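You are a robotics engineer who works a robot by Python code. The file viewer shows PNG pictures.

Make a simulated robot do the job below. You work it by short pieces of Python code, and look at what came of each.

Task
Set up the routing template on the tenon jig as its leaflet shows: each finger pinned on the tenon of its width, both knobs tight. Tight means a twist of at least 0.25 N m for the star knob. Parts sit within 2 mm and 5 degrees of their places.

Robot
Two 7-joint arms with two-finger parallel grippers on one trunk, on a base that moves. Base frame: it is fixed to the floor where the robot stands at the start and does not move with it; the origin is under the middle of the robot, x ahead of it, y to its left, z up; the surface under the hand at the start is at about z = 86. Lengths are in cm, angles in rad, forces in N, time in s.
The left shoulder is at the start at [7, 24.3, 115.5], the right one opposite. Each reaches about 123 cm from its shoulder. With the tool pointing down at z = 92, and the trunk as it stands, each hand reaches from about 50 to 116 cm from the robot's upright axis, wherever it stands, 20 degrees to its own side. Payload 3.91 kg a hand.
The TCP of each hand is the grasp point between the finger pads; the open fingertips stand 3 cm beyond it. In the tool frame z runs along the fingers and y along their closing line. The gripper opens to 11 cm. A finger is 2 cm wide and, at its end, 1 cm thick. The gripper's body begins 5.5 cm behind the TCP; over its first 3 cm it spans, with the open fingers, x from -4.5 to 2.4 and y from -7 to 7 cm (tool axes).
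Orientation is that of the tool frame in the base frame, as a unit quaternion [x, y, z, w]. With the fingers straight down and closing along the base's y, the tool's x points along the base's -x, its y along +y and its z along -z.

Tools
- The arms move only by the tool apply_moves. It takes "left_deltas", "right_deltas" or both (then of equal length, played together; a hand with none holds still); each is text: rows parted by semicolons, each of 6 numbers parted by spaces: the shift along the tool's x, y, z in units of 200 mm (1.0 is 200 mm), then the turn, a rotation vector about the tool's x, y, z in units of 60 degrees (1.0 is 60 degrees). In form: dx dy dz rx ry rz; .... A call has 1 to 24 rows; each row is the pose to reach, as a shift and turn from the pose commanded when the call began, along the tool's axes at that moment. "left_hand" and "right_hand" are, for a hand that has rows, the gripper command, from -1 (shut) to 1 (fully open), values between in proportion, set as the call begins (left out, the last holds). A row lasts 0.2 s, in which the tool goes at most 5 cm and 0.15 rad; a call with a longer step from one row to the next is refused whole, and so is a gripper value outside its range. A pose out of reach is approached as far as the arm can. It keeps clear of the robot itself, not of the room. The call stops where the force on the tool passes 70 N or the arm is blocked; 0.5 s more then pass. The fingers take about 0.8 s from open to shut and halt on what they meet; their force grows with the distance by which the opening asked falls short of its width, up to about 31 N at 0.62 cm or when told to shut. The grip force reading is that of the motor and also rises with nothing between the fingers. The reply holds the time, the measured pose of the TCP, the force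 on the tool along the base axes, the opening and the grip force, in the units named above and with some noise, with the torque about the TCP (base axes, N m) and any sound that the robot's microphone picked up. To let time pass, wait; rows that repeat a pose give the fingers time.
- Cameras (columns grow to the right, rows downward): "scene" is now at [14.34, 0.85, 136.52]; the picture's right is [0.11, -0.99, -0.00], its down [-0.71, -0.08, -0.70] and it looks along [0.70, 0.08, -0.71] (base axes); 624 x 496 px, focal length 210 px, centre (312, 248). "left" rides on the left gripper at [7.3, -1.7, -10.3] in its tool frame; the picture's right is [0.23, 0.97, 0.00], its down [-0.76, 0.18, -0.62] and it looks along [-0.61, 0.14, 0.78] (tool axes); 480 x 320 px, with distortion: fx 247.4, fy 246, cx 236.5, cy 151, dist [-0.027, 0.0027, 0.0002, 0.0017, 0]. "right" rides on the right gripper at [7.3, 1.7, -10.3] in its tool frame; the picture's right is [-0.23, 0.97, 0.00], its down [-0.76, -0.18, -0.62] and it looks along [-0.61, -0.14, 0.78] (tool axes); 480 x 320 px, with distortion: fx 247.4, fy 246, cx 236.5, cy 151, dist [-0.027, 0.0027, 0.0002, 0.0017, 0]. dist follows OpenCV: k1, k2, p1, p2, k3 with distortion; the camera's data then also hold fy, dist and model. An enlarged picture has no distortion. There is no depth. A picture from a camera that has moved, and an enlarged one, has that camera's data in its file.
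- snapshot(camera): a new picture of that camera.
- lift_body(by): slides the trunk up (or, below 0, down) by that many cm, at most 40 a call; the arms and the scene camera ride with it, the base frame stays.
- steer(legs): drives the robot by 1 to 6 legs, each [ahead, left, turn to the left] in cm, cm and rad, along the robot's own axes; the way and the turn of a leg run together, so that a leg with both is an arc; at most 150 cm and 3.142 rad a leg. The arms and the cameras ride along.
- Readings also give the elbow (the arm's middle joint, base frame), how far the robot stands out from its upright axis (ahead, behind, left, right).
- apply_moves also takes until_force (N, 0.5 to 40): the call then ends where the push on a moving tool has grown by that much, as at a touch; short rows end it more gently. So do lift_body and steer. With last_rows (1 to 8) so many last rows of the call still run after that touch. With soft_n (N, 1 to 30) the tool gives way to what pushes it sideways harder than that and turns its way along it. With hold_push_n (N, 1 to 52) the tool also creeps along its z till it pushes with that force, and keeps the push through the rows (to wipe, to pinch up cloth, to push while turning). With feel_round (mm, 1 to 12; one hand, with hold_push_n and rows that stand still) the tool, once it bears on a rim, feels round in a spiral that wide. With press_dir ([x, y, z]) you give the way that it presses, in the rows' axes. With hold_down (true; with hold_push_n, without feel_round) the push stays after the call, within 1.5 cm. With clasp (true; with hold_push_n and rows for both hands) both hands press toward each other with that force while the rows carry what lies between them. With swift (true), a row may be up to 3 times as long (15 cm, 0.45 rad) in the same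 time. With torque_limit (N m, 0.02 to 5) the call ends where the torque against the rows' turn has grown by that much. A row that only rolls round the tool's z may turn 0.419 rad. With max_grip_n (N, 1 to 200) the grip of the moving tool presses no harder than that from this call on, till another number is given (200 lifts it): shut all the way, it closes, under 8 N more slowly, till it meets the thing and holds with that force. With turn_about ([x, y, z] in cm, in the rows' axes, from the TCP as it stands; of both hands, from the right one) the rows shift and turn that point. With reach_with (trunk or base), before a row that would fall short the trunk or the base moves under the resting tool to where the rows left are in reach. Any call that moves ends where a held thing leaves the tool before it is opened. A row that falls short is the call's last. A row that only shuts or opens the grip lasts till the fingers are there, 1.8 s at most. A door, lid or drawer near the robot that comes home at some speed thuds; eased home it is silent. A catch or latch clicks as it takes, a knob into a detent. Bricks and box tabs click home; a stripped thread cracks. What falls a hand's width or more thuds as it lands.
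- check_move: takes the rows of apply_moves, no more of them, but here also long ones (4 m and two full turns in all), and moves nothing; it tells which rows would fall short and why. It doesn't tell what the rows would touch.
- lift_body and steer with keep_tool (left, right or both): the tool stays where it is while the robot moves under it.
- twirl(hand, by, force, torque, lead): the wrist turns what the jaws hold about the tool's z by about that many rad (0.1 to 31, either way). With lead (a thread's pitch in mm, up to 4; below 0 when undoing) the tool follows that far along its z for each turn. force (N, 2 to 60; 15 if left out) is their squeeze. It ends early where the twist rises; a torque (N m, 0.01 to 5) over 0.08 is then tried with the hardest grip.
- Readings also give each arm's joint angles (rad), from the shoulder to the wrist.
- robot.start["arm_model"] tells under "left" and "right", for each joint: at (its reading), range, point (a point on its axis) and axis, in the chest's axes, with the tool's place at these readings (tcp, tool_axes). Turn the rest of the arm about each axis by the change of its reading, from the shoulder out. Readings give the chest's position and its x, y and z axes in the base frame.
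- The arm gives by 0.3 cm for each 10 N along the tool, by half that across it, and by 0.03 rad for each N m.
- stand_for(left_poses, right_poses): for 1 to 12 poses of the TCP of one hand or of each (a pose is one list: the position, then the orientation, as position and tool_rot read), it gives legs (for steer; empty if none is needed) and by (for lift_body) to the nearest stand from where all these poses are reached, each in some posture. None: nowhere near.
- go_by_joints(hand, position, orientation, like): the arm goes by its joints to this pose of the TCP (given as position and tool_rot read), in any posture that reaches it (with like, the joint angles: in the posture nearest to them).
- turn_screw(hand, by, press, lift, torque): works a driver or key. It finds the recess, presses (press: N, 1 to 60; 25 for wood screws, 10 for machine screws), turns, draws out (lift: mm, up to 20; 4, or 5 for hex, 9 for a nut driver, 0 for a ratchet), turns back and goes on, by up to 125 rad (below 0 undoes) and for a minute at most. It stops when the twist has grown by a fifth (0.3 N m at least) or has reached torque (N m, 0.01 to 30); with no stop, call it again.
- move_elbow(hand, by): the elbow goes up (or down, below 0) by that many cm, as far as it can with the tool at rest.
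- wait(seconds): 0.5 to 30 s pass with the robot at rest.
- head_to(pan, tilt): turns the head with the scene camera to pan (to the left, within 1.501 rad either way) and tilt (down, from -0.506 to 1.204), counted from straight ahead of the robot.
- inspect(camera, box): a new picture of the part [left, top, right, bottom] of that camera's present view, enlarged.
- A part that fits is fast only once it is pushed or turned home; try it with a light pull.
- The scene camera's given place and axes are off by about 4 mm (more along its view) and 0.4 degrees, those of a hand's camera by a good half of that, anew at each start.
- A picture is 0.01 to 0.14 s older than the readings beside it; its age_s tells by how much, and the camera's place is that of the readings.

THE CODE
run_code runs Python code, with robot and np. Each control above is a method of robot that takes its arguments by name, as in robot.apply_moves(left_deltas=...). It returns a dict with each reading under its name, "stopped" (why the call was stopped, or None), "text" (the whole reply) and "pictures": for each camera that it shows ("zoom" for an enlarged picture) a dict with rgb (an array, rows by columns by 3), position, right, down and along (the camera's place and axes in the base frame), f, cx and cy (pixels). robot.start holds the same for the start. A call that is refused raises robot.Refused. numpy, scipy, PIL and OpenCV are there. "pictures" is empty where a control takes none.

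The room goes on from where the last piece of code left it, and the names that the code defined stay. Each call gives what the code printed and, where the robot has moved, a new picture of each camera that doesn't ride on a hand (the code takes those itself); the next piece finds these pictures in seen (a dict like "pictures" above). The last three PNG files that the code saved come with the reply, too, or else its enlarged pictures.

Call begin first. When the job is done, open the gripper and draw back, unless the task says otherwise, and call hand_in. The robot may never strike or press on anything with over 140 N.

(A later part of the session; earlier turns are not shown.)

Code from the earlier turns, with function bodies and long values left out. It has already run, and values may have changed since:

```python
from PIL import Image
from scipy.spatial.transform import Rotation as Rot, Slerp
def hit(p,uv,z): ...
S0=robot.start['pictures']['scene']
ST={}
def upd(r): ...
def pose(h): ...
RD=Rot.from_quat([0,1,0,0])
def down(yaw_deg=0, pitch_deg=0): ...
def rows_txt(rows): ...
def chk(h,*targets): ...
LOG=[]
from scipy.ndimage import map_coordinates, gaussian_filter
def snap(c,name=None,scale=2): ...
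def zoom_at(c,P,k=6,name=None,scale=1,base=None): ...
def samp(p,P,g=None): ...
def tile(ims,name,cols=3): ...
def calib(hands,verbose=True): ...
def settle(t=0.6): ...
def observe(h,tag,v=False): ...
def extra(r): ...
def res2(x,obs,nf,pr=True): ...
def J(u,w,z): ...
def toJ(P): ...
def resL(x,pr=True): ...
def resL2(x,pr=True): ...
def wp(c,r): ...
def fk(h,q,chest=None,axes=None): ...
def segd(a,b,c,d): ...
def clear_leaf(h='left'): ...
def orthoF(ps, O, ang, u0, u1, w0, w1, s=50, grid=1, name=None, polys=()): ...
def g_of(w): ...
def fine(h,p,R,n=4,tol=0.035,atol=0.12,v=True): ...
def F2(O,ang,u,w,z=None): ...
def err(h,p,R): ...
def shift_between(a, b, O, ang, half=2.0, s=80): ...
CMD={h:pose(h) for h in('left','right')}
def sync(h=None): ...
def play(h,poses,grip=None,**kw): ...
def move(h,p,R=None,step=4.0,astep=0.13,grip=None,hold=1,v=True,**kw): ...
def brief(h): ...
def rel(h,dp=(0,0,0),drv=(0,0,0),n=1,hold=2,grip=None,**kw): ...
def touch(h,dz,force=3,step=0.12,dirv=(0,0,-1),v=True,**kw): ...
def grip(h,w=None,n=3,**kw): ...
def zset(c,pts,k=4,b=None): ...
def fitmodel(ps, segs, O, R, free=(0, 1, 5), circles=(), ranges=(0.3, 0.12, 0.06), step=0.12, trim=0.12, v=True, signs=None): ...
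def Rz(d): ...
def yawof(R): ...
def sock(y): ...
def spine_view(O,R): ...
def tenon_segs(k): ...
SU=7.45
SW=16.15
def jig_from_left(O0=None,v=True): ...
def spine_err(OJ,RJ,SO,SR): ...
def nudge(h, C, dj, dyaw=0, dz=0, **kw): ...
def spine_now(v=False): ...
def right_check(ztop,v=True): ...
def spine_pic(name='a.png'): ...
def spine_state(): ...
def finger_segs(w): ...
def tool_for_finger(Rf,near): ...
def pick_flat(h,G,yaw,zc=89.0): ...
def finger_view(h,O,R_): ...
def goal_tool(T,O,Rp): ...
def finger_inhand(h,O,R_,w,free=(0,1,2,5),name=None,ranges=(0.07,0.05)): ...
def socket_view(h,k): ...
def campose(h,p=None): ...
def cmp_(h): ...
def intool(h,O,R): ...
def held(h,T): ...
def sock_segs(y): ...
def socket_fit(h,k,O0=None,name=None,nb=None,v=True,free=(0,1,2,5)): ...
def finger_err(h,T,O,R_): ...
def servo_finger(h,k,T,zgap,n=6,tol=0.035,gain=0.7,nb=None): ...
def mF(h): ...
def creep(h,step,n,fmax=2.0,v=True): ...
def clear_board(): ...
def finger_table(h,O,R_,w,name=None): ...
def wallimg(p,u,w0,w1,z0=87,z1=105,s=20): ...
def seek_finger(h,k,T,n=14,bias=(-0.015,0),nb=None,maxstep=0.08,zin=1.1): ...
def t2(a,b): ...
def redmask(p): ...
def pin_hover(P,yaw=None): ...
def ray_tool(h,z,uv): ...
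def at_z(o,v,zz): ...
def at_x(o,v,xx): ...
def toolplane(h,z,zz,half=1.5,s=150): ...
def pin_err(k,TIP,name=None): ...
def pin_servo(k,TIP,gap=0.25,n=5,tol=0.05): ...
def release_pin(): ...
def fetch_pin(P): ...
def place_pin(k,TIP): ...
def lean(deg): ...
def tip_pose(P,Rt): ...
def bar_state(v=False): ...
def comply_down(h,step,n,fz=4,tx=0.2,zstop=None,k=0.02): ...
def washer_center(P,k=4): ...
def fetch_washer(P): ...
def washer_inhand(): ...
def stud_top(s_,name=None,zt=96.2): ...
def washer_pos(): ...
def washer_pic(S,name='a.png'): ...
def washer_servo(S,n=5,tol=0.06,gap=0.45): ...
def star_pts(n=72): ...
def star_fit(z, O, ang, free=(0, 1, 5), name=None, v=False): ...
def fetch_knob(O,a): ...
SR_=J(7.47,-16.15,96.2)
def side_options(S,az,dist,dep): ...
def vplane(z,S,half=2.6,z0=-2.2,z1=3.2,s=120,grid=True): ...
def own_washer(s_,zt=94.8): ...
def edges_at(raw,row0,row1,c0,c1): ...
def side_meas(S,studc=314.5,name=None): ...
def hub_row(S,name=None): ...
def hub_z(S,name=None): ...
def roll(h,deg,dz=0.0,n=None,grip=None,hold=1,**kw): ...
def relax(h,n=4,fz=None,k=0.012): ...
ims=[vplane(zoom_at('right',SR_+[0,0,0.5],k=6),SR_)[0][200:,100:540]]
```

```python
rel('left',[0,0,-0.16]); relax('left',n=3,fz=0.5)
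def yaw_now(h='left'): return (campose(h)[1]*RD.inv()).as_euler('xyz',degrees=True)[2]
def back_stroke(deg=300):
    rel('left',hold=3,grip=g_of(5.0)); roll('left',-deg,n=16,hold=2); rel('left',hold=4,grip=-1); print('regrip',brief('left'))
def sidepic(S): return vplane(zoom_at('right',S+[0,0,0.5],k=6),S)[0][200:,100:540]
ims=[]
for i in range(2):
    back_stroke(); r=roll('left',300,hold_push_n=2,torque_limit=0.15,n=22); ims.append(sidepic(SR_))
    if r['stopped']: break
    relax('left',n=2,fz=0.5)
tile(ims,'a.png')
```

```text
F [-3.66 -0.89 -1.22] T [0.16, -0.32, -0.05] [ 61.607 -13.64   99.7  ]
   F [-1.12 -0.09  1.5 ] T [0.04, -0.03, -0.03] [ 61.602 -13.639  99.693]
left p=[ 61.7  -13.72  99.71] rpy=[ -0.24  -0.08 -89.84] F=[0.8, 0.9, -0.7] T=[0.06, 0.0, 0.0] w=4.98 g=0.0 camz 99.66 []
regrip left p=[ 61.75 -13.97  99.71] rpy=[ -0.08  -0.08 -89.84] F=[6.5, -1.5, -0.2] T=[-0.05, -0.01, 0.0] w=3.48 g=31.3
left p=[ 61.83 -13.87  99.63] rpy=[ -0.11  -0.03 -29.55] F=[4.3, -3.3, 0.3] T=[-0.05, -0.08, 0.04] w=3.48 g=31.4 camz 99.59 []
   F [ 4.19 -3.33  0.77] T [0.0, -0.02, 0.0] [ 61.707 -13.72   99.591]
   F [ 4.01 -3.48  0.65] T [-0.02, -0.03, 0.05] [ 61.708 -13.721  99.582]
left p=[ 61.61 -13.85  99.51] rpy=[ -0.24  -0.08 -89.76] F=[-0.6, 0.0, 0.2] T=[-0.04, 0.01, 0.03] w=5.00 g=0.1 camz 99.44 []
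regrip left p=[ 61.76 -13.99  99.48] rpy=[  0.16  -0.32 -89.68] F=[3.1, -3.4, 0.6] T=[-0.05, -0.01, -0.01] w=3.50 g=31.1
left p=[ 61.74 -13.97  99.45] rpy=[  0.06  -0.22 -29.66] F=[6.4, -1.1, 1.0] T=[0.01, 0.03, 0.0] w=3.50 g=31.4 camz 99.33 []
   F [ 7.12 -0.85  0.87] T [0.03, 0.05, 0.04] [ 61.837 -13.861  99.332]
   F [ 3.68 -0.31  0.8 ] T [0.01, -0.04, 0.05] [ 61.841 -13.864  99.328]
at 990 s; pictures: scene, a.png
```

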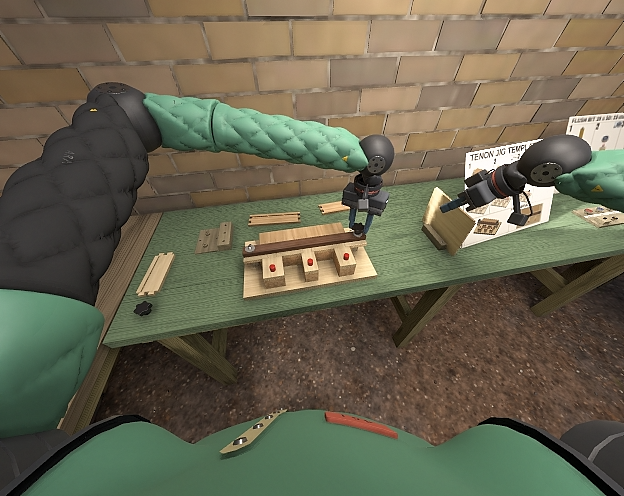

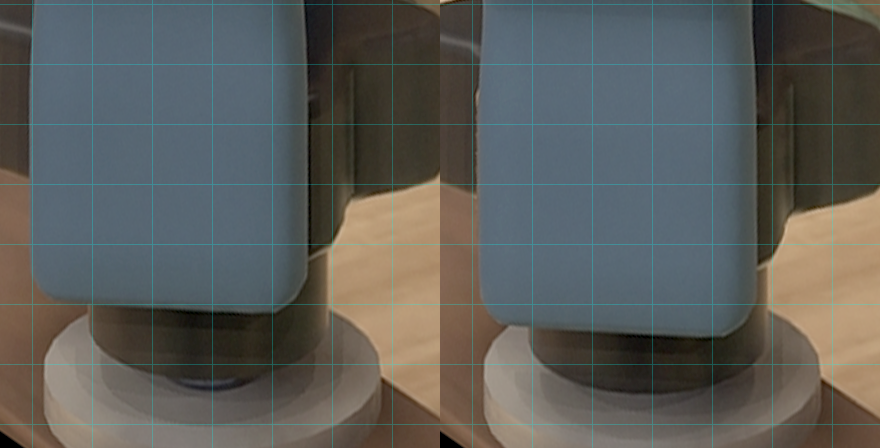

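```python
ims=[]
for i in range(4):
    back_stroke(); relax('left',n=2,fz=0.5); r=roll('left',300,hold_push_n=2,torque_limit=0.15,n=23); ims.append(sidepic(SR_))
    if r['stopped']: print(r['stopped']); break
    relax('left',n=2,fz=0.5)
settle(); print(brief('left'),yaw_now())
tile(ims,'a.png',4)
```

```text
left p=[ 61.76 -13.79  99.35] rpy=[  0.08   0.08 -89.84] F=[-0.3, 1.3, 0.1] T=[0.02, 0.0, 0.0] w=4.98 g=0.1 camz 99.33 []
regrip left p=[ 61.85 -14.    99.58] rpy=[  0.08  -0.24 -89.84] F=[-1.9, -4.2, 0.4] T=[0.0, -0.04, -0.02] w=3.47 g=31.1
   F [-0.77 -4.1   0.62] T [0.05, -0.1, 0.01] [ 61.778 -13.97   99.329]
   F [-0.73 -4.49  0.78] T [-0.04, -0.04, -0.01] [ 61.782 -13.963  99.33 ]
left p=[ 61.88 -13.93  99.32] rpy=[  0.09  -0.33 -29.8 ] F=[4.0, 3.9, 0.8] T=[-0.08, 0.01, 0.06] w=3.47 g=30.8 camz 99.20 []
   F [2.3  2.57 1.27] T [-0.03, 0.05, 0.03] [ 61.774 -13.948  99.203]
   F [1.9  2.73 1.3 ] T [-0.03, 0.01, 0.05] [ 61.773 -13.947  99.203]
left p=[ 61.86 -13.93  99.32] rpy=[  0.08  -0.24 -89.68] F=[0.4, 0.9, 0.2] T=[-0.01, 0.0, 0.02] w=4.98 g=0.1 camz 99.18 []
regrip left p=[ 61.67 -13.96  99.16] rpy=[ -0.32  -0.16 -89.84] F=[-4.4, 0.5, 1.3] T=[-0.03, -0.03, 0.02] w=3.46 g=31.3
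   F [-4.03 -0.53  0.25] T [-0.05, -0.05, 0.06] [ 61.822 -13.98   99.05 ]
   F [-0.44  0.08  1.27] T [-0.02, 0.0, 0.02] [ 61.826 -13.979  99.05 ]
left p=[ 61.78 -13.9   99.04] rpy=[  0.03  -0.11 -29.91] F=[1.6, 2.4, 1.6] T=[-0.04, 0.05, 0.01] w=3.46 g=31.1 camz 98.91 []
   F [1.86 2.6  1.63] T [-0.06, -0.03, 0.02] [ 61.793 -13.866  98.911]
   F [-0.38  0.63  1.7 ] T [-0.07, -0.03, 0.01] [ 61.801 -13.863  98.909]
left p=[ 61.81 -13.96  99.19] rpy=[ -0.    -0.32 -89.84] F=[-1.0, -0.5, 0.8] T=[0.0, 0.0, 0.01] w=4.97 g=0.0 camz 99.00 []
regrip left p=[ 61.73 -14.01  98.92] rpy=[ -0.08  -0.24 -89.84] F=[-4.3, 0.4, 1.3] T=[-0.01, -0.06, 0.0] w=3.52 g=31.3
   F [-4.53 -0.15  1.83] T [-0.03, -0.06, -0.01] [ 61.624 -14.103  98.934]
   F [-0.4  -3.71  0.31] T [-0.02, -0.06, 0.02] [ 61.627 -14.107  98.927]
left p=[ 61.83 -13.81  99.01] rpy=[ 0.07 -0.15 42.56] F=[-0.3, 1.6, 1.7] T=[-0.06, -0.01, -0.07] w=3.52 g=31.1 STOP: stopped in row 18 (left hand): the torque grew by the amount asked; the commanded pose is  camz 98.84 ['stopped in row 18 (left hand): the torque grew by the amount asked; the commanded pose is now the measured one']
stopped in row 18 (left hand): the torque grew by the amount asked; the commanded pose is now the measured one
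left p=[ 61.83 -13.81  99.01] rpy=[-0.04 -0.11 42.56] F=[-0.9, 0.6, 1.6] T=[-0.02, -0.06, -0.07] w=3.52 g=31.1 42.66058814020333
at 1039 s; pictures: scene, a.png
```

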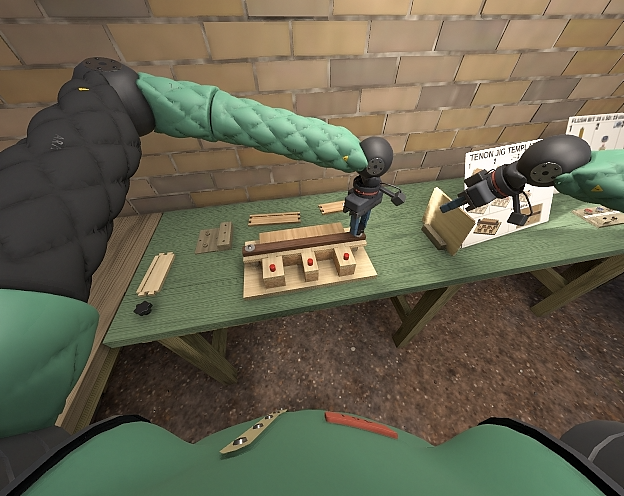

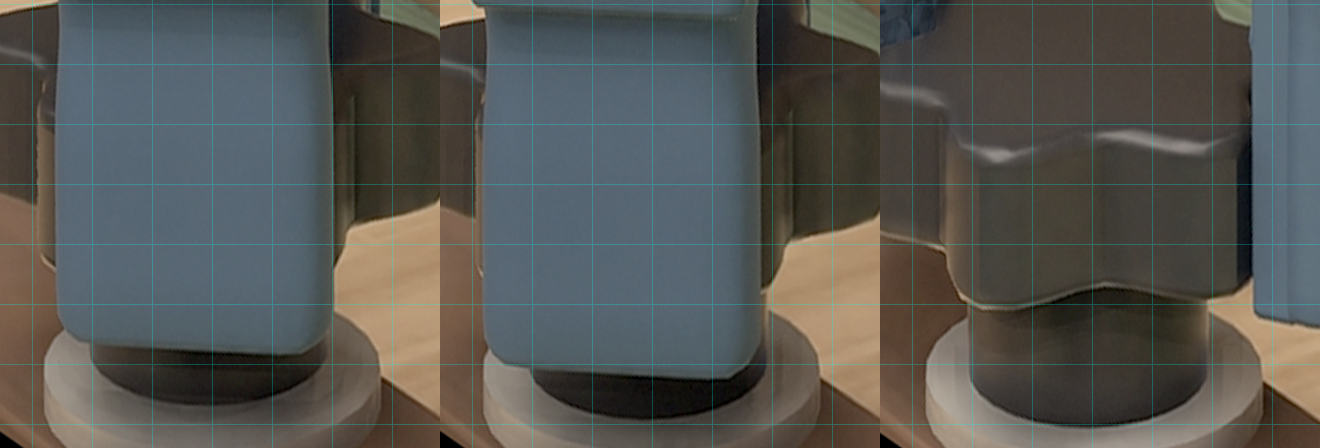

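```python
def tighten(target=0.45,step=3,n=16,h='left'):
    for i in range(n):
        rows=[[0,0,0,0,0,step/60*t] for t in (.5,1,1,1)]
        r=upd(robot.apply_moves(**{h+'_deltas':rows_txt(rows)})); p0,R0=CMD[h]; CMD[h]=(p0,R0*Rot.from_euler('z',step,degrees=True))
        T=ST[h+'_wrist_torque']; print('yaw %.1f'%yaw_now(h),'T',T,'F',mF(h),'w',ST[h+'_gripper_width'],extra(r))
        if abs(T[2])>=target or r['stopped']: break
tighten()
```

```text
yaw 40.1 T [-0.01, -0.07, 0.1] F [-0.39 -4.38  1.42] w 3.52 []
yaw 37.2 T [-0.04, -0.02, 0.07] F [-0.7  -5.51  0.2 ] w 3.52 []
yaw 34.2 T [-0.01, -0.07, 0.08] F [-0.22 -5.25 -0.02] w 3.52 []
yaw 31.4 T [-0.06, -0.06, 0.13] F [-1.04 -1.03  0.01] w 3.52 []
yaw 28.3 T [-0.01, -0.05, 0.03] F [ 2.99 -3.12 -0.18] w 3.52 []
yaw 25.3 T [-0.05, -0.02, 0.1] F [-0.67 -0.37 -0.04] w 3.52 []
yaw 22.1 T [-0.01, 0.01, 0.08] F [-0.48 -4.79  0.48] w 3.52 []
yaw 18.9 T [0.02, -0.01, 0.06] F [-3.22 -4.81  0.07] w 3.52 []
yaw 15.9 T [-0.04, -0.03, 0.13] F [-3.   -3.73 -0.03] w 3.52 []
yaw 13.0 T [-0.1, -0.05, 0.11] F [-0.29 -7.62  0.12] w 3.52 []
yaw 10.1 T [-0.06, 0.0, 0.12] F [-0.78 -8.99 -0.02] w 3.52 []
yaw 7.2 T [-0.02, 0.0, 0.1] F [ 3.05 -9.77  0.06] w 3.52 []
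yaw 4.2 T [-0.08, -0.12, 0.13] F [  0.44 -10.09   0.35] w 3.52 []
yaw 1.3 T [0.0, -0.02, 0.19] F [  2.87 -10.99   0.  ] w 3.52 []
yaw -1.7 T [-0.02, -0.01, 0.17] F [  3.24 -10.89   0.24] w 3.52 []
yaw -4.8 T [-0.02, -0.04, 0.24] F [  3.35 -10.54  -0.07] w 3.52 []
at 1055 s; pictures: scene
```

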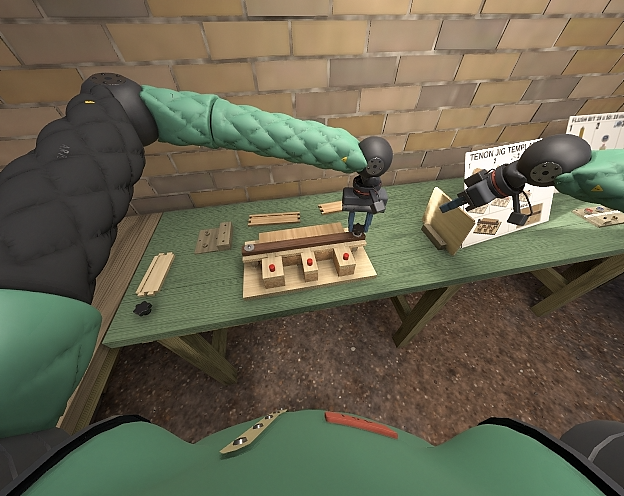

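```python
relax('left',n=4,fz=0.5)
rel('left',hold=3,grip=g_of(5.0)); rel('left',[0,0,0.2]); roll('left',-120,n=8,hold=2); rel('left',hold=4,grip=-1); relax('left',n=4,fz=0.5)
tighten(0.45,step=3,n=20)
Image.fromarray(sidepic(SR_)).save('a.png')
```

```text
F [  2.73 -10.25  -0.23] T [-0.03, -0.03, 0.08] [ 61.962 -13.82   98.755]
   F [ 5.89 -7.1   0.01] T [0.01, -0.02, 0.09] [ 61.962 -13.822  98.754]
   F [ 2.57 -2.46  0.22] T [0.04, -0.01, 0.07] [ 61.967 -13.823  98.75 ]
   F [-0.97  3.27  0.36] T [-0.09, 0.0, 0.05] [ 61.961 -13.831  98.757]
left p=[ 61.95 -13.99  99.15] rpy=[  0.06  -0.1  115.16] F=[-0.8, -0.2, -0.6] T=[0.0, 0.0, 0.02] w=4.98 g=0.0 camz 99.08 []
   F [-3.75 -3.13  0.31] T [-0.01, 0.18, 0.0] [ 61.747 -13.878  99.095]
   F [-3.79  0.71  0.78] T [0.05, 0.18, -0.03] [ 61.746 -13.884  99.088]
   F [-0.2  -0.19  1.32] T [-0.01, 0.24, -0.05] [ 61.737 -13.885  99.096]
yaw 112.3 T [-0.13, 0.06, 0.06] F [-0.06 -0.11  1.79] w 3.49 []
yaw 109.1 T [0.01, 0.3, 0.12] F [ 0.23 -3.7  -0.12] w 3.49 []
yaw 106.2 T [-0.06, -0.05, 0.15] F [-3.6  -3.47  0.21] w 3.49 []
yaw 103.3 T [-0.07, -0.02, 0.13] F [-3.93 -1.29  0.21] w 3.49 []
yaw 100.2 T [-0.04, 0.01, 0.15] F [-4.47 -1.03 -0.2 ] w 3.49 []
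yaw 97.4 T [0.0, -0.05, 0.16] F [-4.62 -0.31  0.39] w 3.49 []
yaw 94.2 T [-0.02, 0.01, 0.13] F [-1.68 -2.79  0.26] w 3.49 []
yaw 91.4 T [0.02, -0.06, 0.21] F [-4.24 -2.98  0.97] w 3.49 []
yaw 88.3 T [-0.04, -0.02, 0.18] F [-1.21 -3.94 -0.17] w 3.49 []
yaw 85.5 T [-0.03, -0.05, 0.15] F [-3.66 -3.91 -0.03] w 3.49 []
yaw 82.3 T [-0.1, -0.04, 0.17] F [-0.31 -4.17  1.99] w 3.49 []
yaw 79.4 T [0.03, 0.27, 0.13] F [ 0.89 -4.23  1.59] w 3.49 []
yaw 76.3 T [-0.14, 0.29, 0.23] F [-2.71 -4.24  1.82] w 3.49 []
yaw 73.3 T [-0.26, 0.31, 0.21] F [-2.56 -4.34 -0.14] w 3.49 []
yaw 70.4 T [-0.02, 0.18, 0.25] F [-5.87 -3.65 -0.32] w 3.49 []
yaw 68.2 T [-0.13, 0.06, 0.66] F [-4.65  0.54  1.59] w 3.49 []
at 1083 s; pictures: scene, a.png
```

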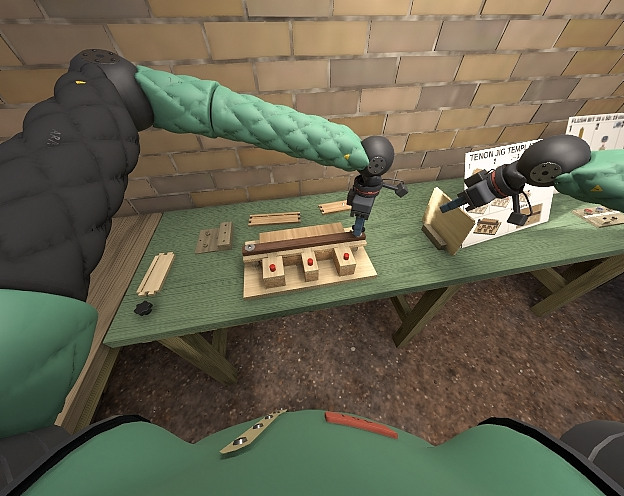

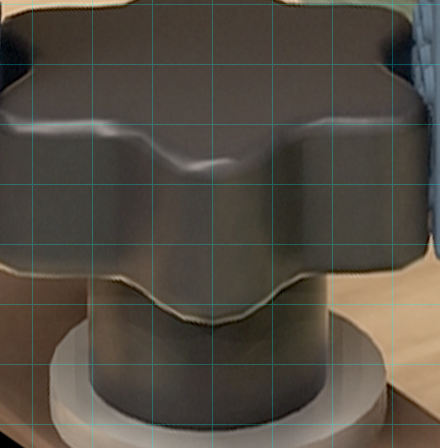

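```python
for i in range(2): settle(0.5); print(ST['left_wrist_torque'],extra(ST))
zR_before=zoom_at('right',SR_+[0,0,0.5],k=6)
grip('left',5.4,n=4); rel('left',[0,0,5],n=5); settle()
z=zoom_at('left',J(SU,-SW,97.6),k=5); print(yaw_now())
KR=star_fit(z,J(SU,-SW,97.6),68+180); print(toJ(KR[0]),KR[1]); tile([KR[2],sidepic(SR_)],'a.png')
rel('left',[0,0,4],n=2)
move('left',[52,22,108],down(150),v=False)
K1=hit(S0,(164.5,289),88.9); print(K1)
for y in (150,210,270): print(y,chk('left',([K1[0],K1[1],99],down(y)),([K1[0],K1[1],90.4],down(y))))
```

```text
[-0.12, 0.07, 0.61] []
[0.03, 0.01, 0.6] []
grip left p=[ 61.78 -14.08  99.23] rpy=[ 0.35 -0.1  68.24] F=[0.7, -0.7, -0.7] T=[-0.01, -0.01, 0.0] w=5.37 g=0.1 []
67.24514054209197
[  7.449 -16.179  97.6  ] -111.1824389334337
[41.179 43.733 88.9  ]
150 left hand would fall short: row 1 (row 1: joint 4 at its end (1 is at the shoulder); short by 3.3 cm and 0.0 rad; another posture of the arm reaches the last pose; with reach_with the robot looks for a place from which the rows are in reach)
210 left hand would fall short: row 1, 2 (row 1: joint 4 at its end (1 is at the shoulder); short by 4.9 cm and 0.209 rad; another posture of the arm reaches the last pose; with reach_with the robot looks for a place from which the rows are in reach)
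270 left hand would fall short: row 1, 2 (row 1: joint 4 at its end (1 is at the shoulder); short by 7.4 cm and 0.611 rad; another posture of the arm reaches the last pose; with reach_with the robot looks for a place from which the rows are in reach)
at 1094 s; pictures: scene, a.png
```

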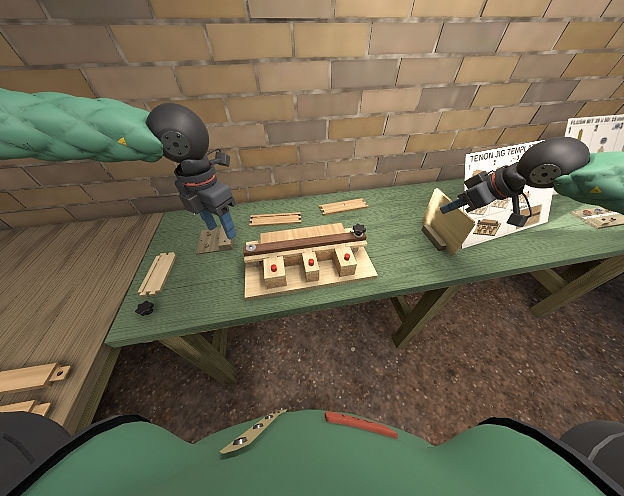

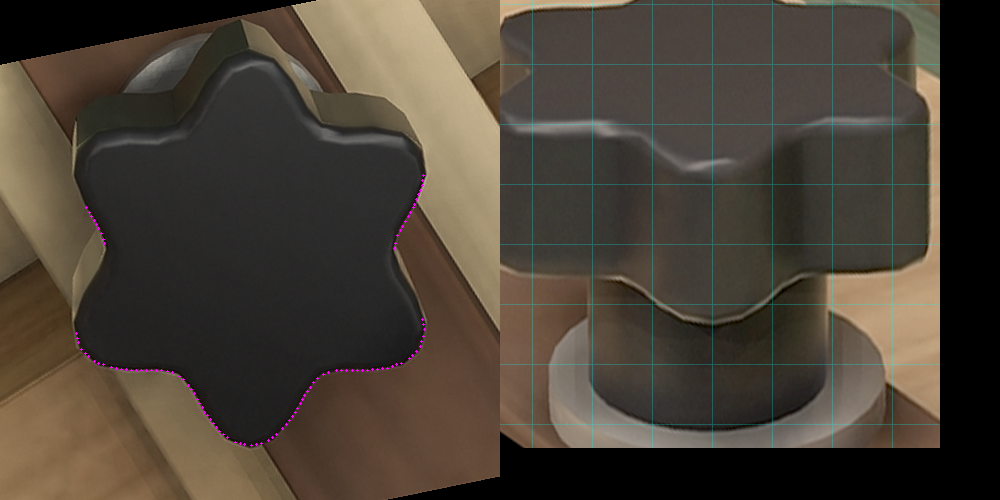

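```python
p=CMD['right'][0]; move('right',p+[-5,5,12],CMD['right'][1]); move('right',[52,-22,122],down(0))
r=upd(robot.steer(legs=[[1.5,-15,0]])); sync(); print(ST['robot x, y, heading'],extra(r),brief('left'))
upd(robot.head_to(pan=0.35,tilt=0.8))
for y in (150,210,270): print(y,chk('left',([K1[0],K1[1],104],down(y)),([K1[0],K1[1],90.4],down(y))))
```

```text
right p=[ 56.04 -32.36 117.82] rpy=[ -0.11 -34.75  35.04] F=[-0.3, -0.3, -0.1] T=[-0.03, -0.01, 0.0] w=0.01 g=24.2
right p=[ 51.92 -21.96 121.82] rpy=[-0.23 -0.   -0.23] F=[-0.2, -0.2, -0.9] T=[0.02, -0.01, 0.04] w=0.01 g=24.1
[1.71, -14.17, -0.007] [] left p=[ 53.32   7.51 107.74] rpy=[ -0.14   0.08 149.87] F=[-0.1, 1.2, 0.1] T=[0.03, 0.0, -0.03] w=5.37 g=0.0
150 every row is in reach
210 every row is in reach
270 every row is in reach
at 1101 s; pictures: scene
```

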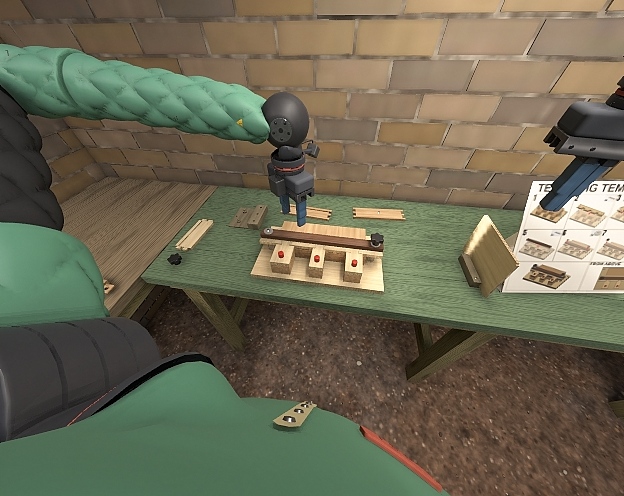

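```python
upd(robot.head_to(pan=1.45,tilt=0.45)); print(ST['left_elbow'],ST['stands out'])
```

```text
[35.22, 54.47, 133.35] [61.2, 27.0, 77.6, 76.6]
at 1102 s; pictures: scene
```

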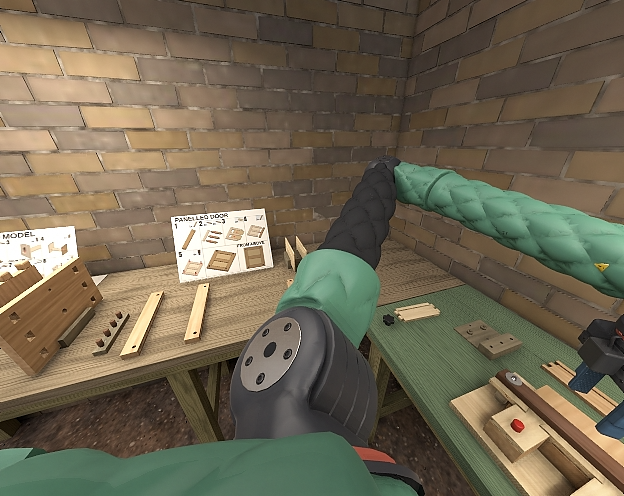

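```python
upd(robot.head_to(pan=0.6,tilt=0.8))
def star_pts(n=72):
    th=np.arange(n)*2*np.pi/n; r=(1.70+0.26*np.cos(6*th))*1.012; return np.stack([r*np.cos(th),r*np.sin(th),0*th],1)
K1=np.array([40.6,43.4,88.7])
move('left',[47,28,106],down(110),v=False); print(ST['left_elbow'])
move('left',[K1[0],K1[1],102],down(90),step=3); print(ST['left_elbow'])
move('left',[K1[0],K1[1],96],step=2,until_force=4); print(ST['left_elbow']); settle(); KA=zoom_at('left',K1,k=3.5)
move('left',[K1[0],K1[1],96],down(180),v=False); move('left',[K1[0],K1[1],96],down(270)); settle(); KB=zoom_at('left',K1,k=3.5); print(ST['left_elbow'],[l for l in ST['text'].split('\n') if 'allow' in l])
tile([orthoF(q,K1,0,-3,3,-3,3,s=100,grid=.5) for q in (KA,KB)],'a.png')
```

```text
[12.47, 64.15, 118.45]
left p=[ 40.47  43.23 101.89] rpy=[-0.16  0.32 90.16] F=[-0.2, 0.0, -0.6] T=[-0.02, -0.01, -0.04] w=5.37 g=0.0
[-5.04, 61.55, 109.46]
left p=[40.63 43.25 96.18] rpy=[-0.08  0.24 89.68] F=[-0.7, 0.2, 0.1] T=[0.04, 0.0, 0.02] w=5.37 g=0.0
[-6.39, 61.36, 109.45]
left p=[40.62 43.41 95.99] rpy=[  0.    -0.16 -90.08] F=[-0.2, 0.0, -0.8] T=[0.03, -0.01, -0.01] w=5.37 g=0.0
[-6.08, 60.92, 108.0] []
at 1119 s; pictures: scene, a.png
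```

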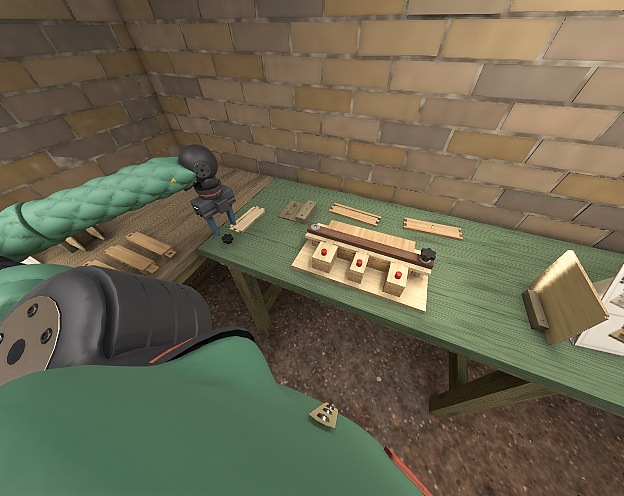

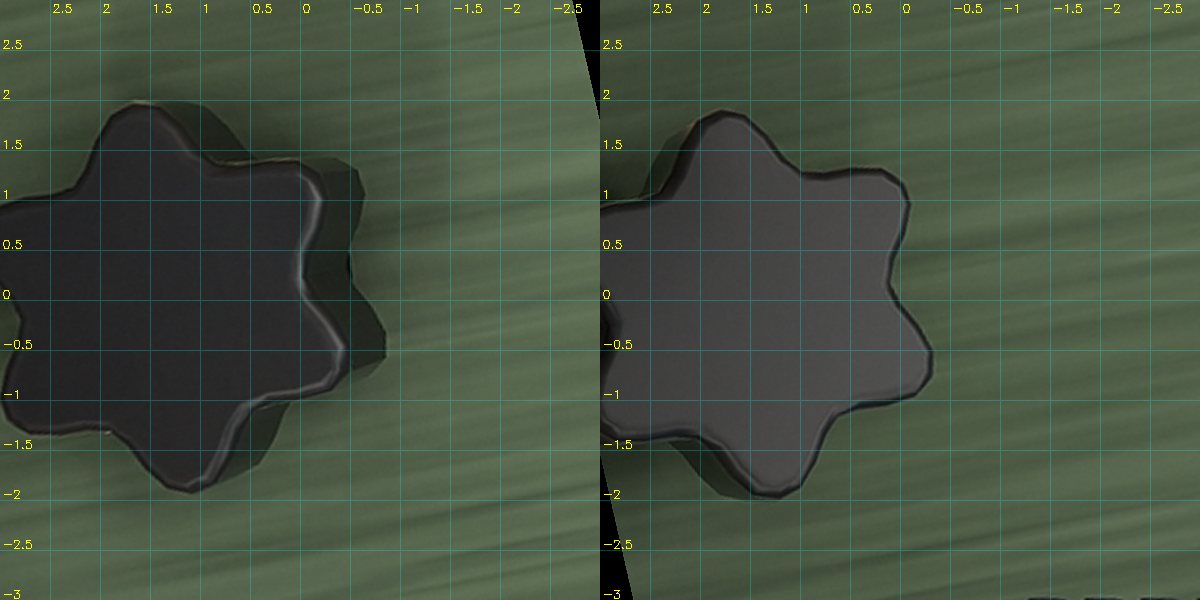

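```python
K1=np.array([40.6,44.83,88.62])
for q in (KA,KB): O,a,im=star_fit(q,K1,7.5); print(O,a)
move('left',[K1[0],K1[1],95],down(247.5),grip=g_of(5.0)); move('left',[K1[0],K1[1],93],step=1,until_force=4); settle()
z=zoom_at('left',K1,k=4); O,a,im=star_fit(z,K1,7.5); print(O,a,campose('left')[0],ST['left_elbow'])
rel('left',drv=[0,0,np.clip(a+240-(yaw_now()%360),-2,2)])
KT=fetch_knob(O,a); print(ST['left_elbow'])
```

```text
[40.61  44.802 88.62 ] 8.48237927939726
[40.542 44.957 88.62 ] 8.737624219158405
left p=[40.83 44.81 94.92] rpy=[   0.13   -0.22 -112.43] F=[0.9, -0.4, 0.1] T=[0.04, -0.03, -0.01] w=5.00 g=0.0
left p=[40.66 44.88 92.97] rpy=[   0.13   -0.22 -112.43] F=[-0.4, 0.6, -0.2] T=[0.0, -0.01, -0.02] w=5.00 g=0.0
[40.665 44.821 88.62 ] 8.637740006739065 [40.702 44.991 92.955] [-7.2, 60.84, 107.92]
left p=[40.69 44.73 90.21] rpy=[   0.06   -0.32 -111.86] F=[-0.5, -0.9, 0.1] T=[0.01, 0.0, 0.0] w=5.00 g=0.0
knob-tool [-0.107  0.089 -1.542] 8.579227239839222
knob-tool [-0.078 -0.105 -1.694] 8.55783108594494
knob-tool [ 0.003 -0.096 -1.733] 8.349574844392412
grip left p=[40.58 44.84 90.41] rpy=[   0.38    0.16 -111.92] F=[0.0, -0.8, 0.7] T=[0.0, -0.01, 0.01] w=3.54 g=8.6 []
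grip left p=[40.59 44.84 90.41] rpy=[   0.28   -0.19 -111.76] F=[-0.8, 0.0, -0.6] T=[0.01, 0.01, -0.01] w=3.49 g=29.5 []
left p=[40.49 44.77 93.42] rpy=[   0.28   -0.19 -111.76] F=[-0.3, -0.8, -1.5] T=[-0.02, 0.01, -0.02] w=3.49 g=29.1 [-0.39 -0.17 -0.08]
in tool [-0.036 -0.028  1.733] -59.33502418519227
[-6.96, 61.07, 108.29]
at 1135 s; pictures: scene, a.png
```

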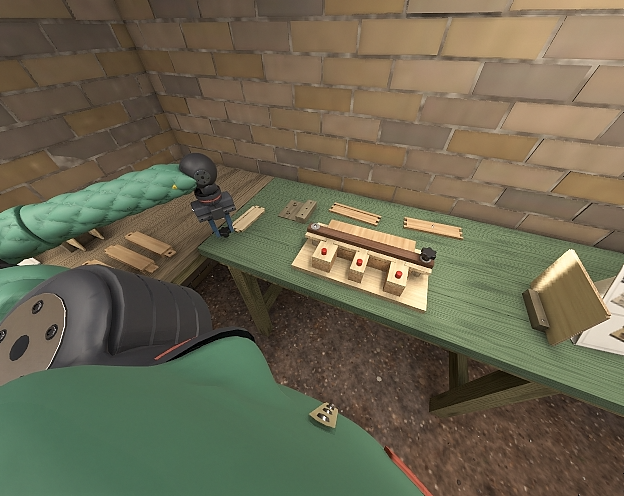

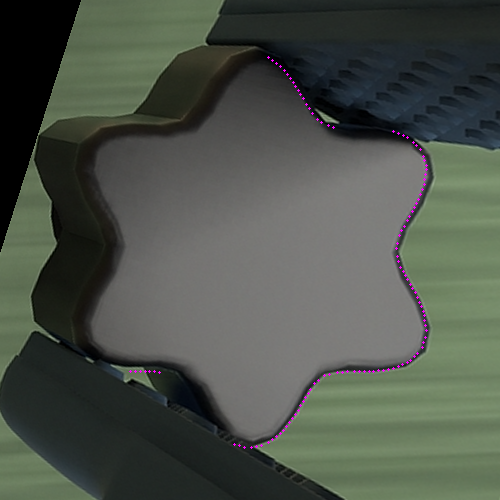

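```python
SL_=J(7.6,16.22,96.2)
rel('left',[1,-2,12],n=4,v=False) if False else rel('left',[1,-2,12],n=4)
move('left',SL_+[0,0,9.5],down(270)); print([l for l in ST['text'].split('\n') if 'allow' in l],ST['left_elbow'])
move('left',SL_+[0,0,5.0],step=1,until_force=4); settle()
upd(robot.head_to(pan=0.45,tilt=0.8))
opts=side_options(SL_,72,38,24)
```

```text
left p=[ 55.56  17.85 105.39] rpy=[ -0.     0.16 -90.08] F=[1.2, 0.0, -0.8] T=[-0.01, 0.03, 0.0] w=3.49 g=29.4
["left joints allow a turn about the tool's z of: [5.585, -0.349]"] [28.06, 60.31, 124.94]
left p=[ 55.54  17.93 101.12] rpy=[ -0.     0.16 -90.08] F=[0.3, -0.1, 0.3] T=[0.03, 0.03, 0.01] w=3.49 g=29.6
45 -25 [393. 126.] [ 53.7  -8.5 105.4] 26.5 every row is in reach
45 -35 [386.  79.] [ 54.4  -7.9 107.4] 25.8 every row is in reach
45 -45 [383.  29.] [ 54.8  -7.5 109.5] 25.4 every row is in reach
at 1142 s; pictures: scene
```

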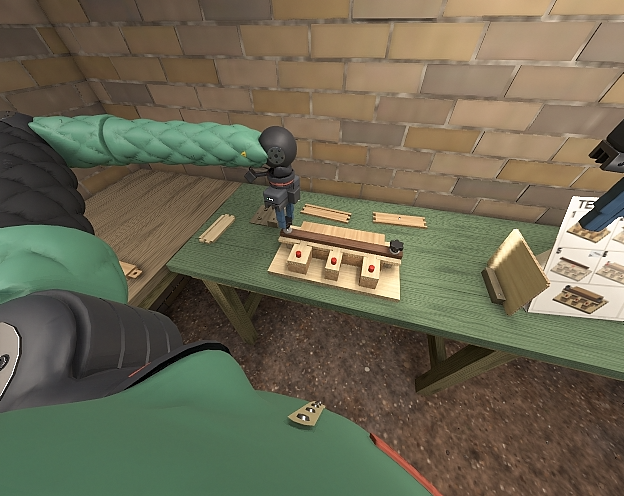

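```python
pv,Rt=opts[1]
move('right',pv+[-1,-6,8],Rt); move('right',pv,Rt,step=2,until_force=5); settle()
z=zoom_at('right',SL_+[0,0,0.5],k=6); im,t,raw=vplane(z,SL_); print(t,campose('left')[0])
KB_=np.array([-0.1,0,4.47])
e,im2=own_washer(1,95.08); tile([im,im2],'a.png')
```

```text
right p=[ 53.44 -13.68 115.23] rpy=[ -0.2  -34.8   45.03] F=[0.2, -0.7, -0.3] T=[-0.01, 0.03, 0.03] w=0.01 g=24.7
right p=[ 54.5   -8.01 107.29] rpy=[ -0.19 -34.69  45.13] F=[-0.4, 0.5, -0.3] T=[0.0, 0.02, -0.02] w=0.01 g=23.9
[ 0.951 -0.311  0.   ] [ 55.414  18.027 101.089]
knob-washer (base) [-0.122  0.212  1.539] (np.float64(1.419), 0.005, 6.6)
at 1150 s; pictures: scene, a.png
```

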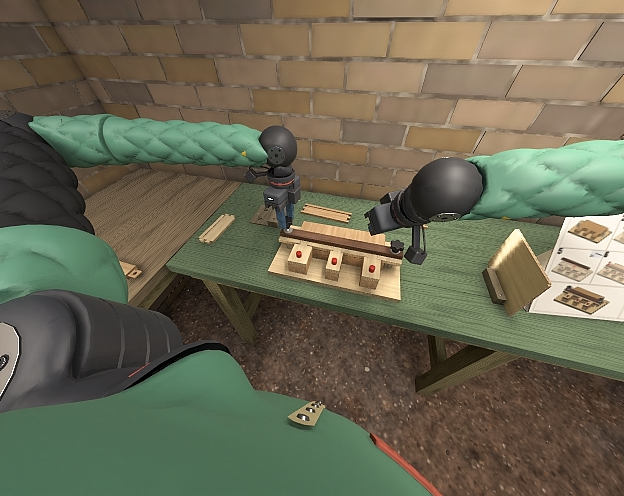

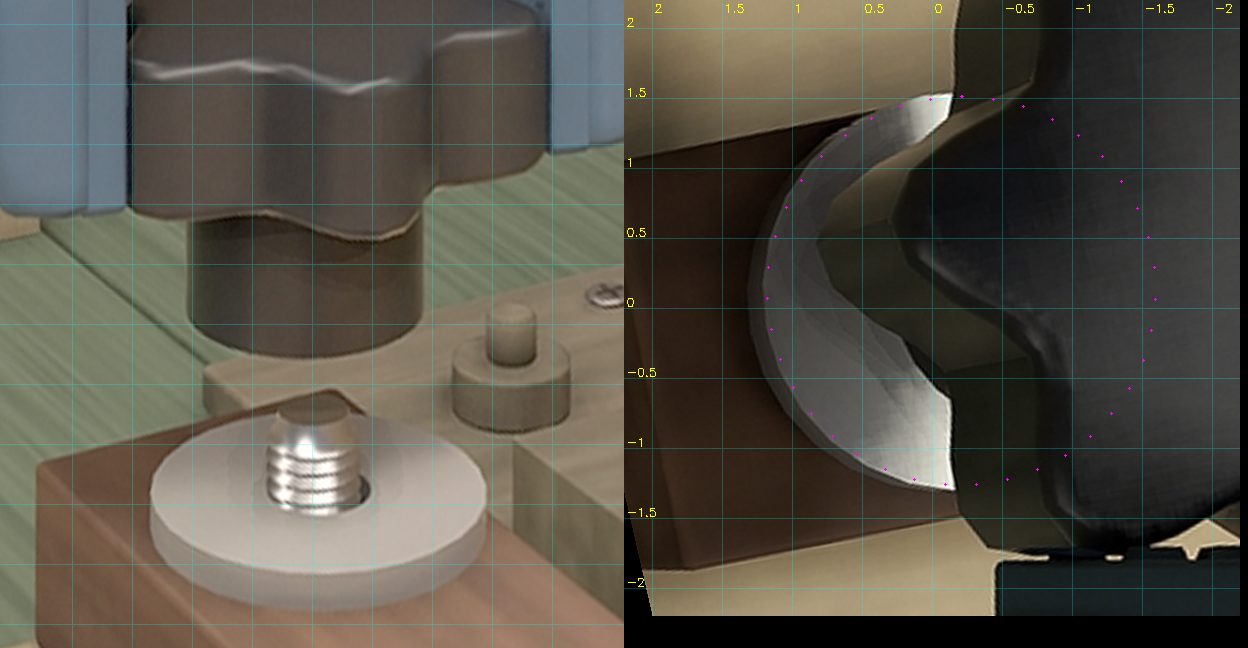

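```python
a=zoom_at('scene',J(6,13,94),k=6,name='a.png',scale=2)
b=zoom_at('right',J(6,15,93.5),k=5,name='b.png',scale=2)
c=snap('right','c.png')
```

```text
at 1150 s; pictures: a.png, b.png, c.png
```

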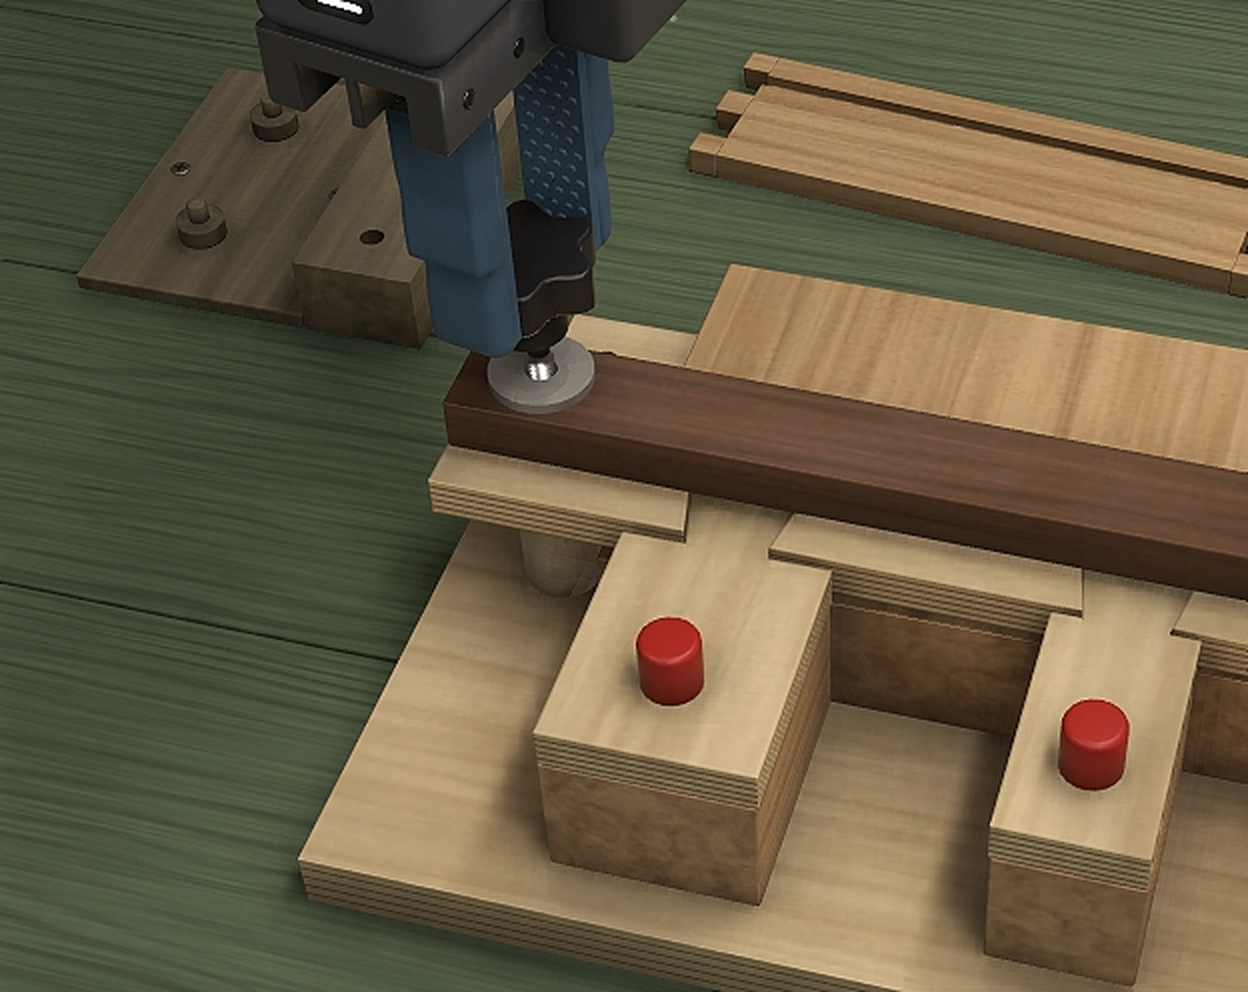

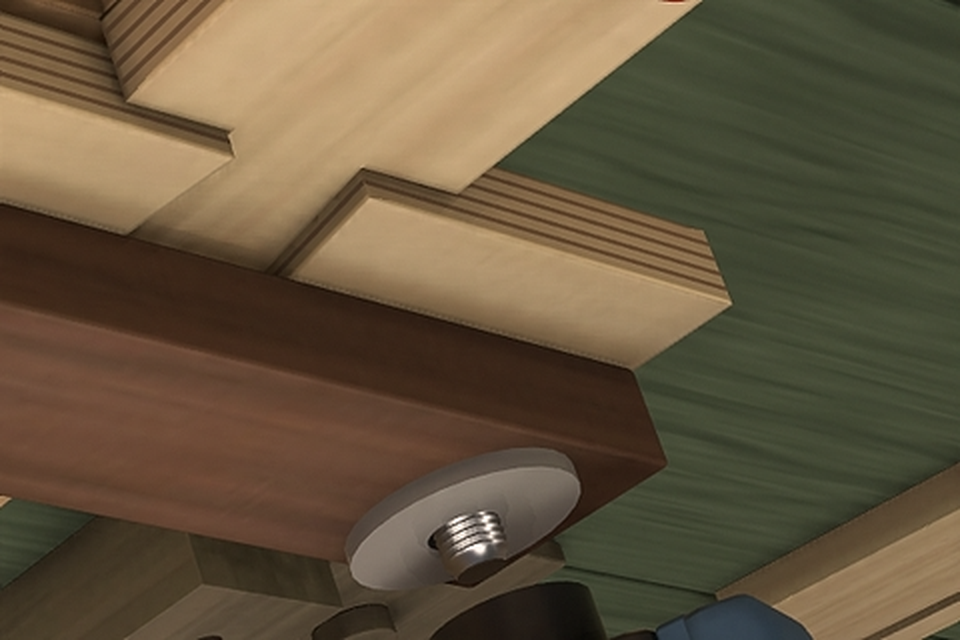

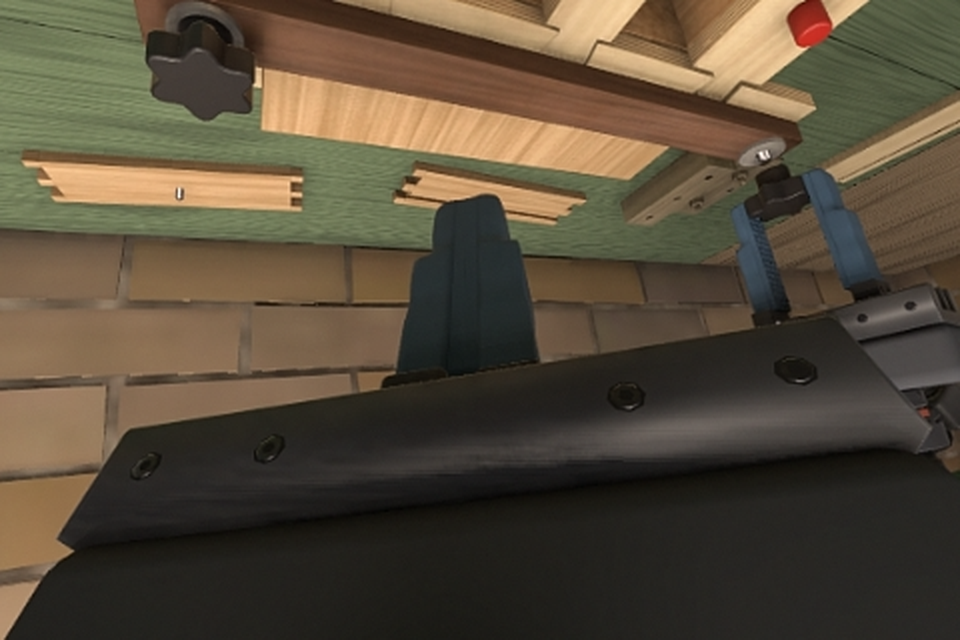

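```python
r=robot.wait(seconds=0.5)
print(r['text'])
```

```text
clock: 1150.9
left_position: [55.53, 17.97, 101.13]
left_tool_rot: [0.708, 0.707, 0.001, -0.001]
left_contact_force: [0.0, -0.5, -0.7]
left_mean force: [0.05, 0.2, -0.36]
left_wrist_torque: [0.0, 0.01, 0.0]
left_gripper_width: 3.49
left_gripper_force: 29.2
left_joint angles: [1.878, 1.258, -1.854, 2.36, -1.506, 1.513, 2.662]
left_elbow: [28.53, 60.06, 123.17]
right_position: [54.51, -8.0, 107.29]
right_tool_rot: [-0.366, 0.882, 0.113, 0.276]
right_contact_force: [0.3, 0.3, 0.1]
right_mean force: [-0.08, 0.15, -0.5]
right_wrist_torque: [0.0, -0.02, 0.03]
right_gripper_width: 0.01
right_gripper_force: 23.6
right_joint angles: [1.906, 0.557, -1.761, 2.416, -1.979, 1.087, -1.915]
right_elbow: [53.39, -64.21, 133.31]
trunk travel left (down, up): [-62.9, 31.1]
robot x, y, heading: [1.71, -14.13, -0.007]
stands out: [62.1, 27.0, 83.4, 57.7]
chest position: [2.45, -13.92, 118.31]
chest axes: [[0.9999, -0.0065, -0.0078], [0.0065, 1.0, -0.0024], [0.0078, 0.0023, 1.0]]
head pan, tilt: [0.452, 0.799]
at 1151 s; pictures: scene
```

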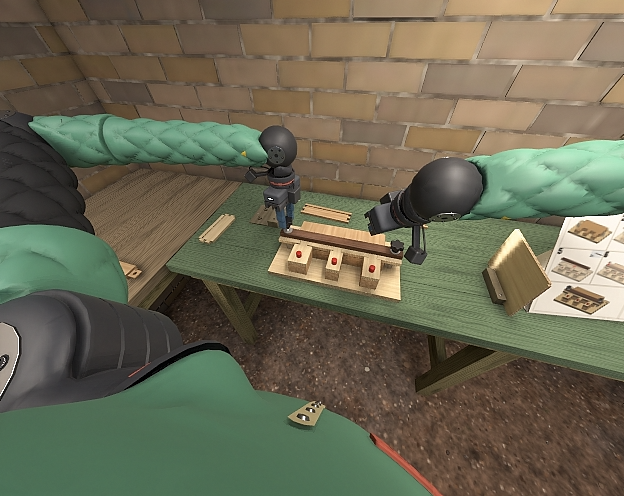

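```python
z=zoom_at('right',SL_+[0,0,0.5],k=4); Image.fromarray(z['raw']['rgb'] if 'raw' in z else z['rgb']).save('a.png')
z2=zoom_at('scene',J(5,0,93),k=4); Image.fromarray(z2['raw']['rgb'] if 'raw' in z2 else z2['rgb']).save('b.png')
s=snap('left'); Image.fromarray(s['raw']['rgb']).save('c.png')
print(campose('left')[0], yaw_now(), SL_, CMD['left'][0])
```

```text
[ 55.415  18.027 101.09 ] -90.14905513286722 [55.488 17.96  96.2  ] [ 55.504  17.951 101.176]
at 1151 s; pictures: a.png, b.png, c.png
```

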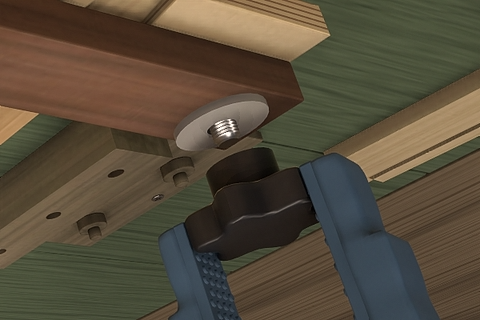

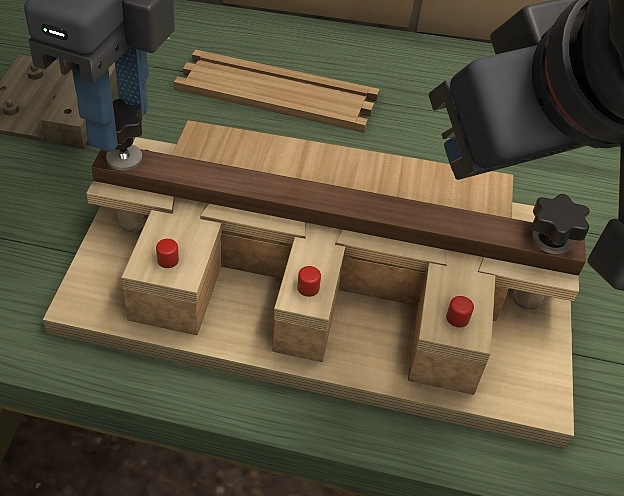

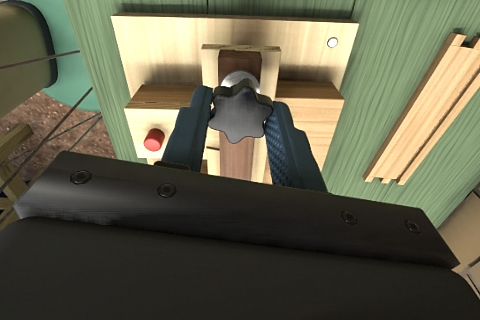

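```python
rel('left',[0.09,-0.02,-0.3],n=2,hold=4); print(campose('left')[0], mF('left'))
off,t,im=side_meas(SL_,314)
creep('left',0.1,10,fmax=2.0)
Image.fromarray(sidepic(SL_)).save('a.png')
```

```text
[ 55.599  17.979 100.757] [-0.18  0.03  0.05]
hub edges 195 432 width 1.98 offset along t -0.004
  z 100.56 F [-0.21  0.13 -0.34] T [0.0, 0.01, 0.01]
  z 100.58 F [ 0.23 -0.2  -0.4 ] T [0.02, 0.0, 0.03]
  z 100.50 F [-0.11  0.11 -0.13] T [-0.03, 0.0, -0.01]
  z 100.54 F [ 0.26  0.58 -0.71] T [-0.02, 0.0, -0.03]
  z 100.42 F [-0.37 -0.05 -0.47] T [0.01, 0.0, 0.06]
  z 100.33 F [-0.02 -0.47  1.1 ] T [-0.05, 0.05, 0.0]
  z 100.07 F [-0.46 -1.56  0.81] T [-0.09, 0.01, -0.04]
  z 100.04 F [-0.11 -2.57 -0.43] T [-0.11, 0.03, 0.0]
  z 99.97 F [-0.78 -2.53  0.57] T [-0.12, 0.09, -0.01]
  z 99.86 F [-0.84 -2.71  0.74] T [-0.11, 0.03, -0.01]
at 1163 s; pictures: scene, a.png
```

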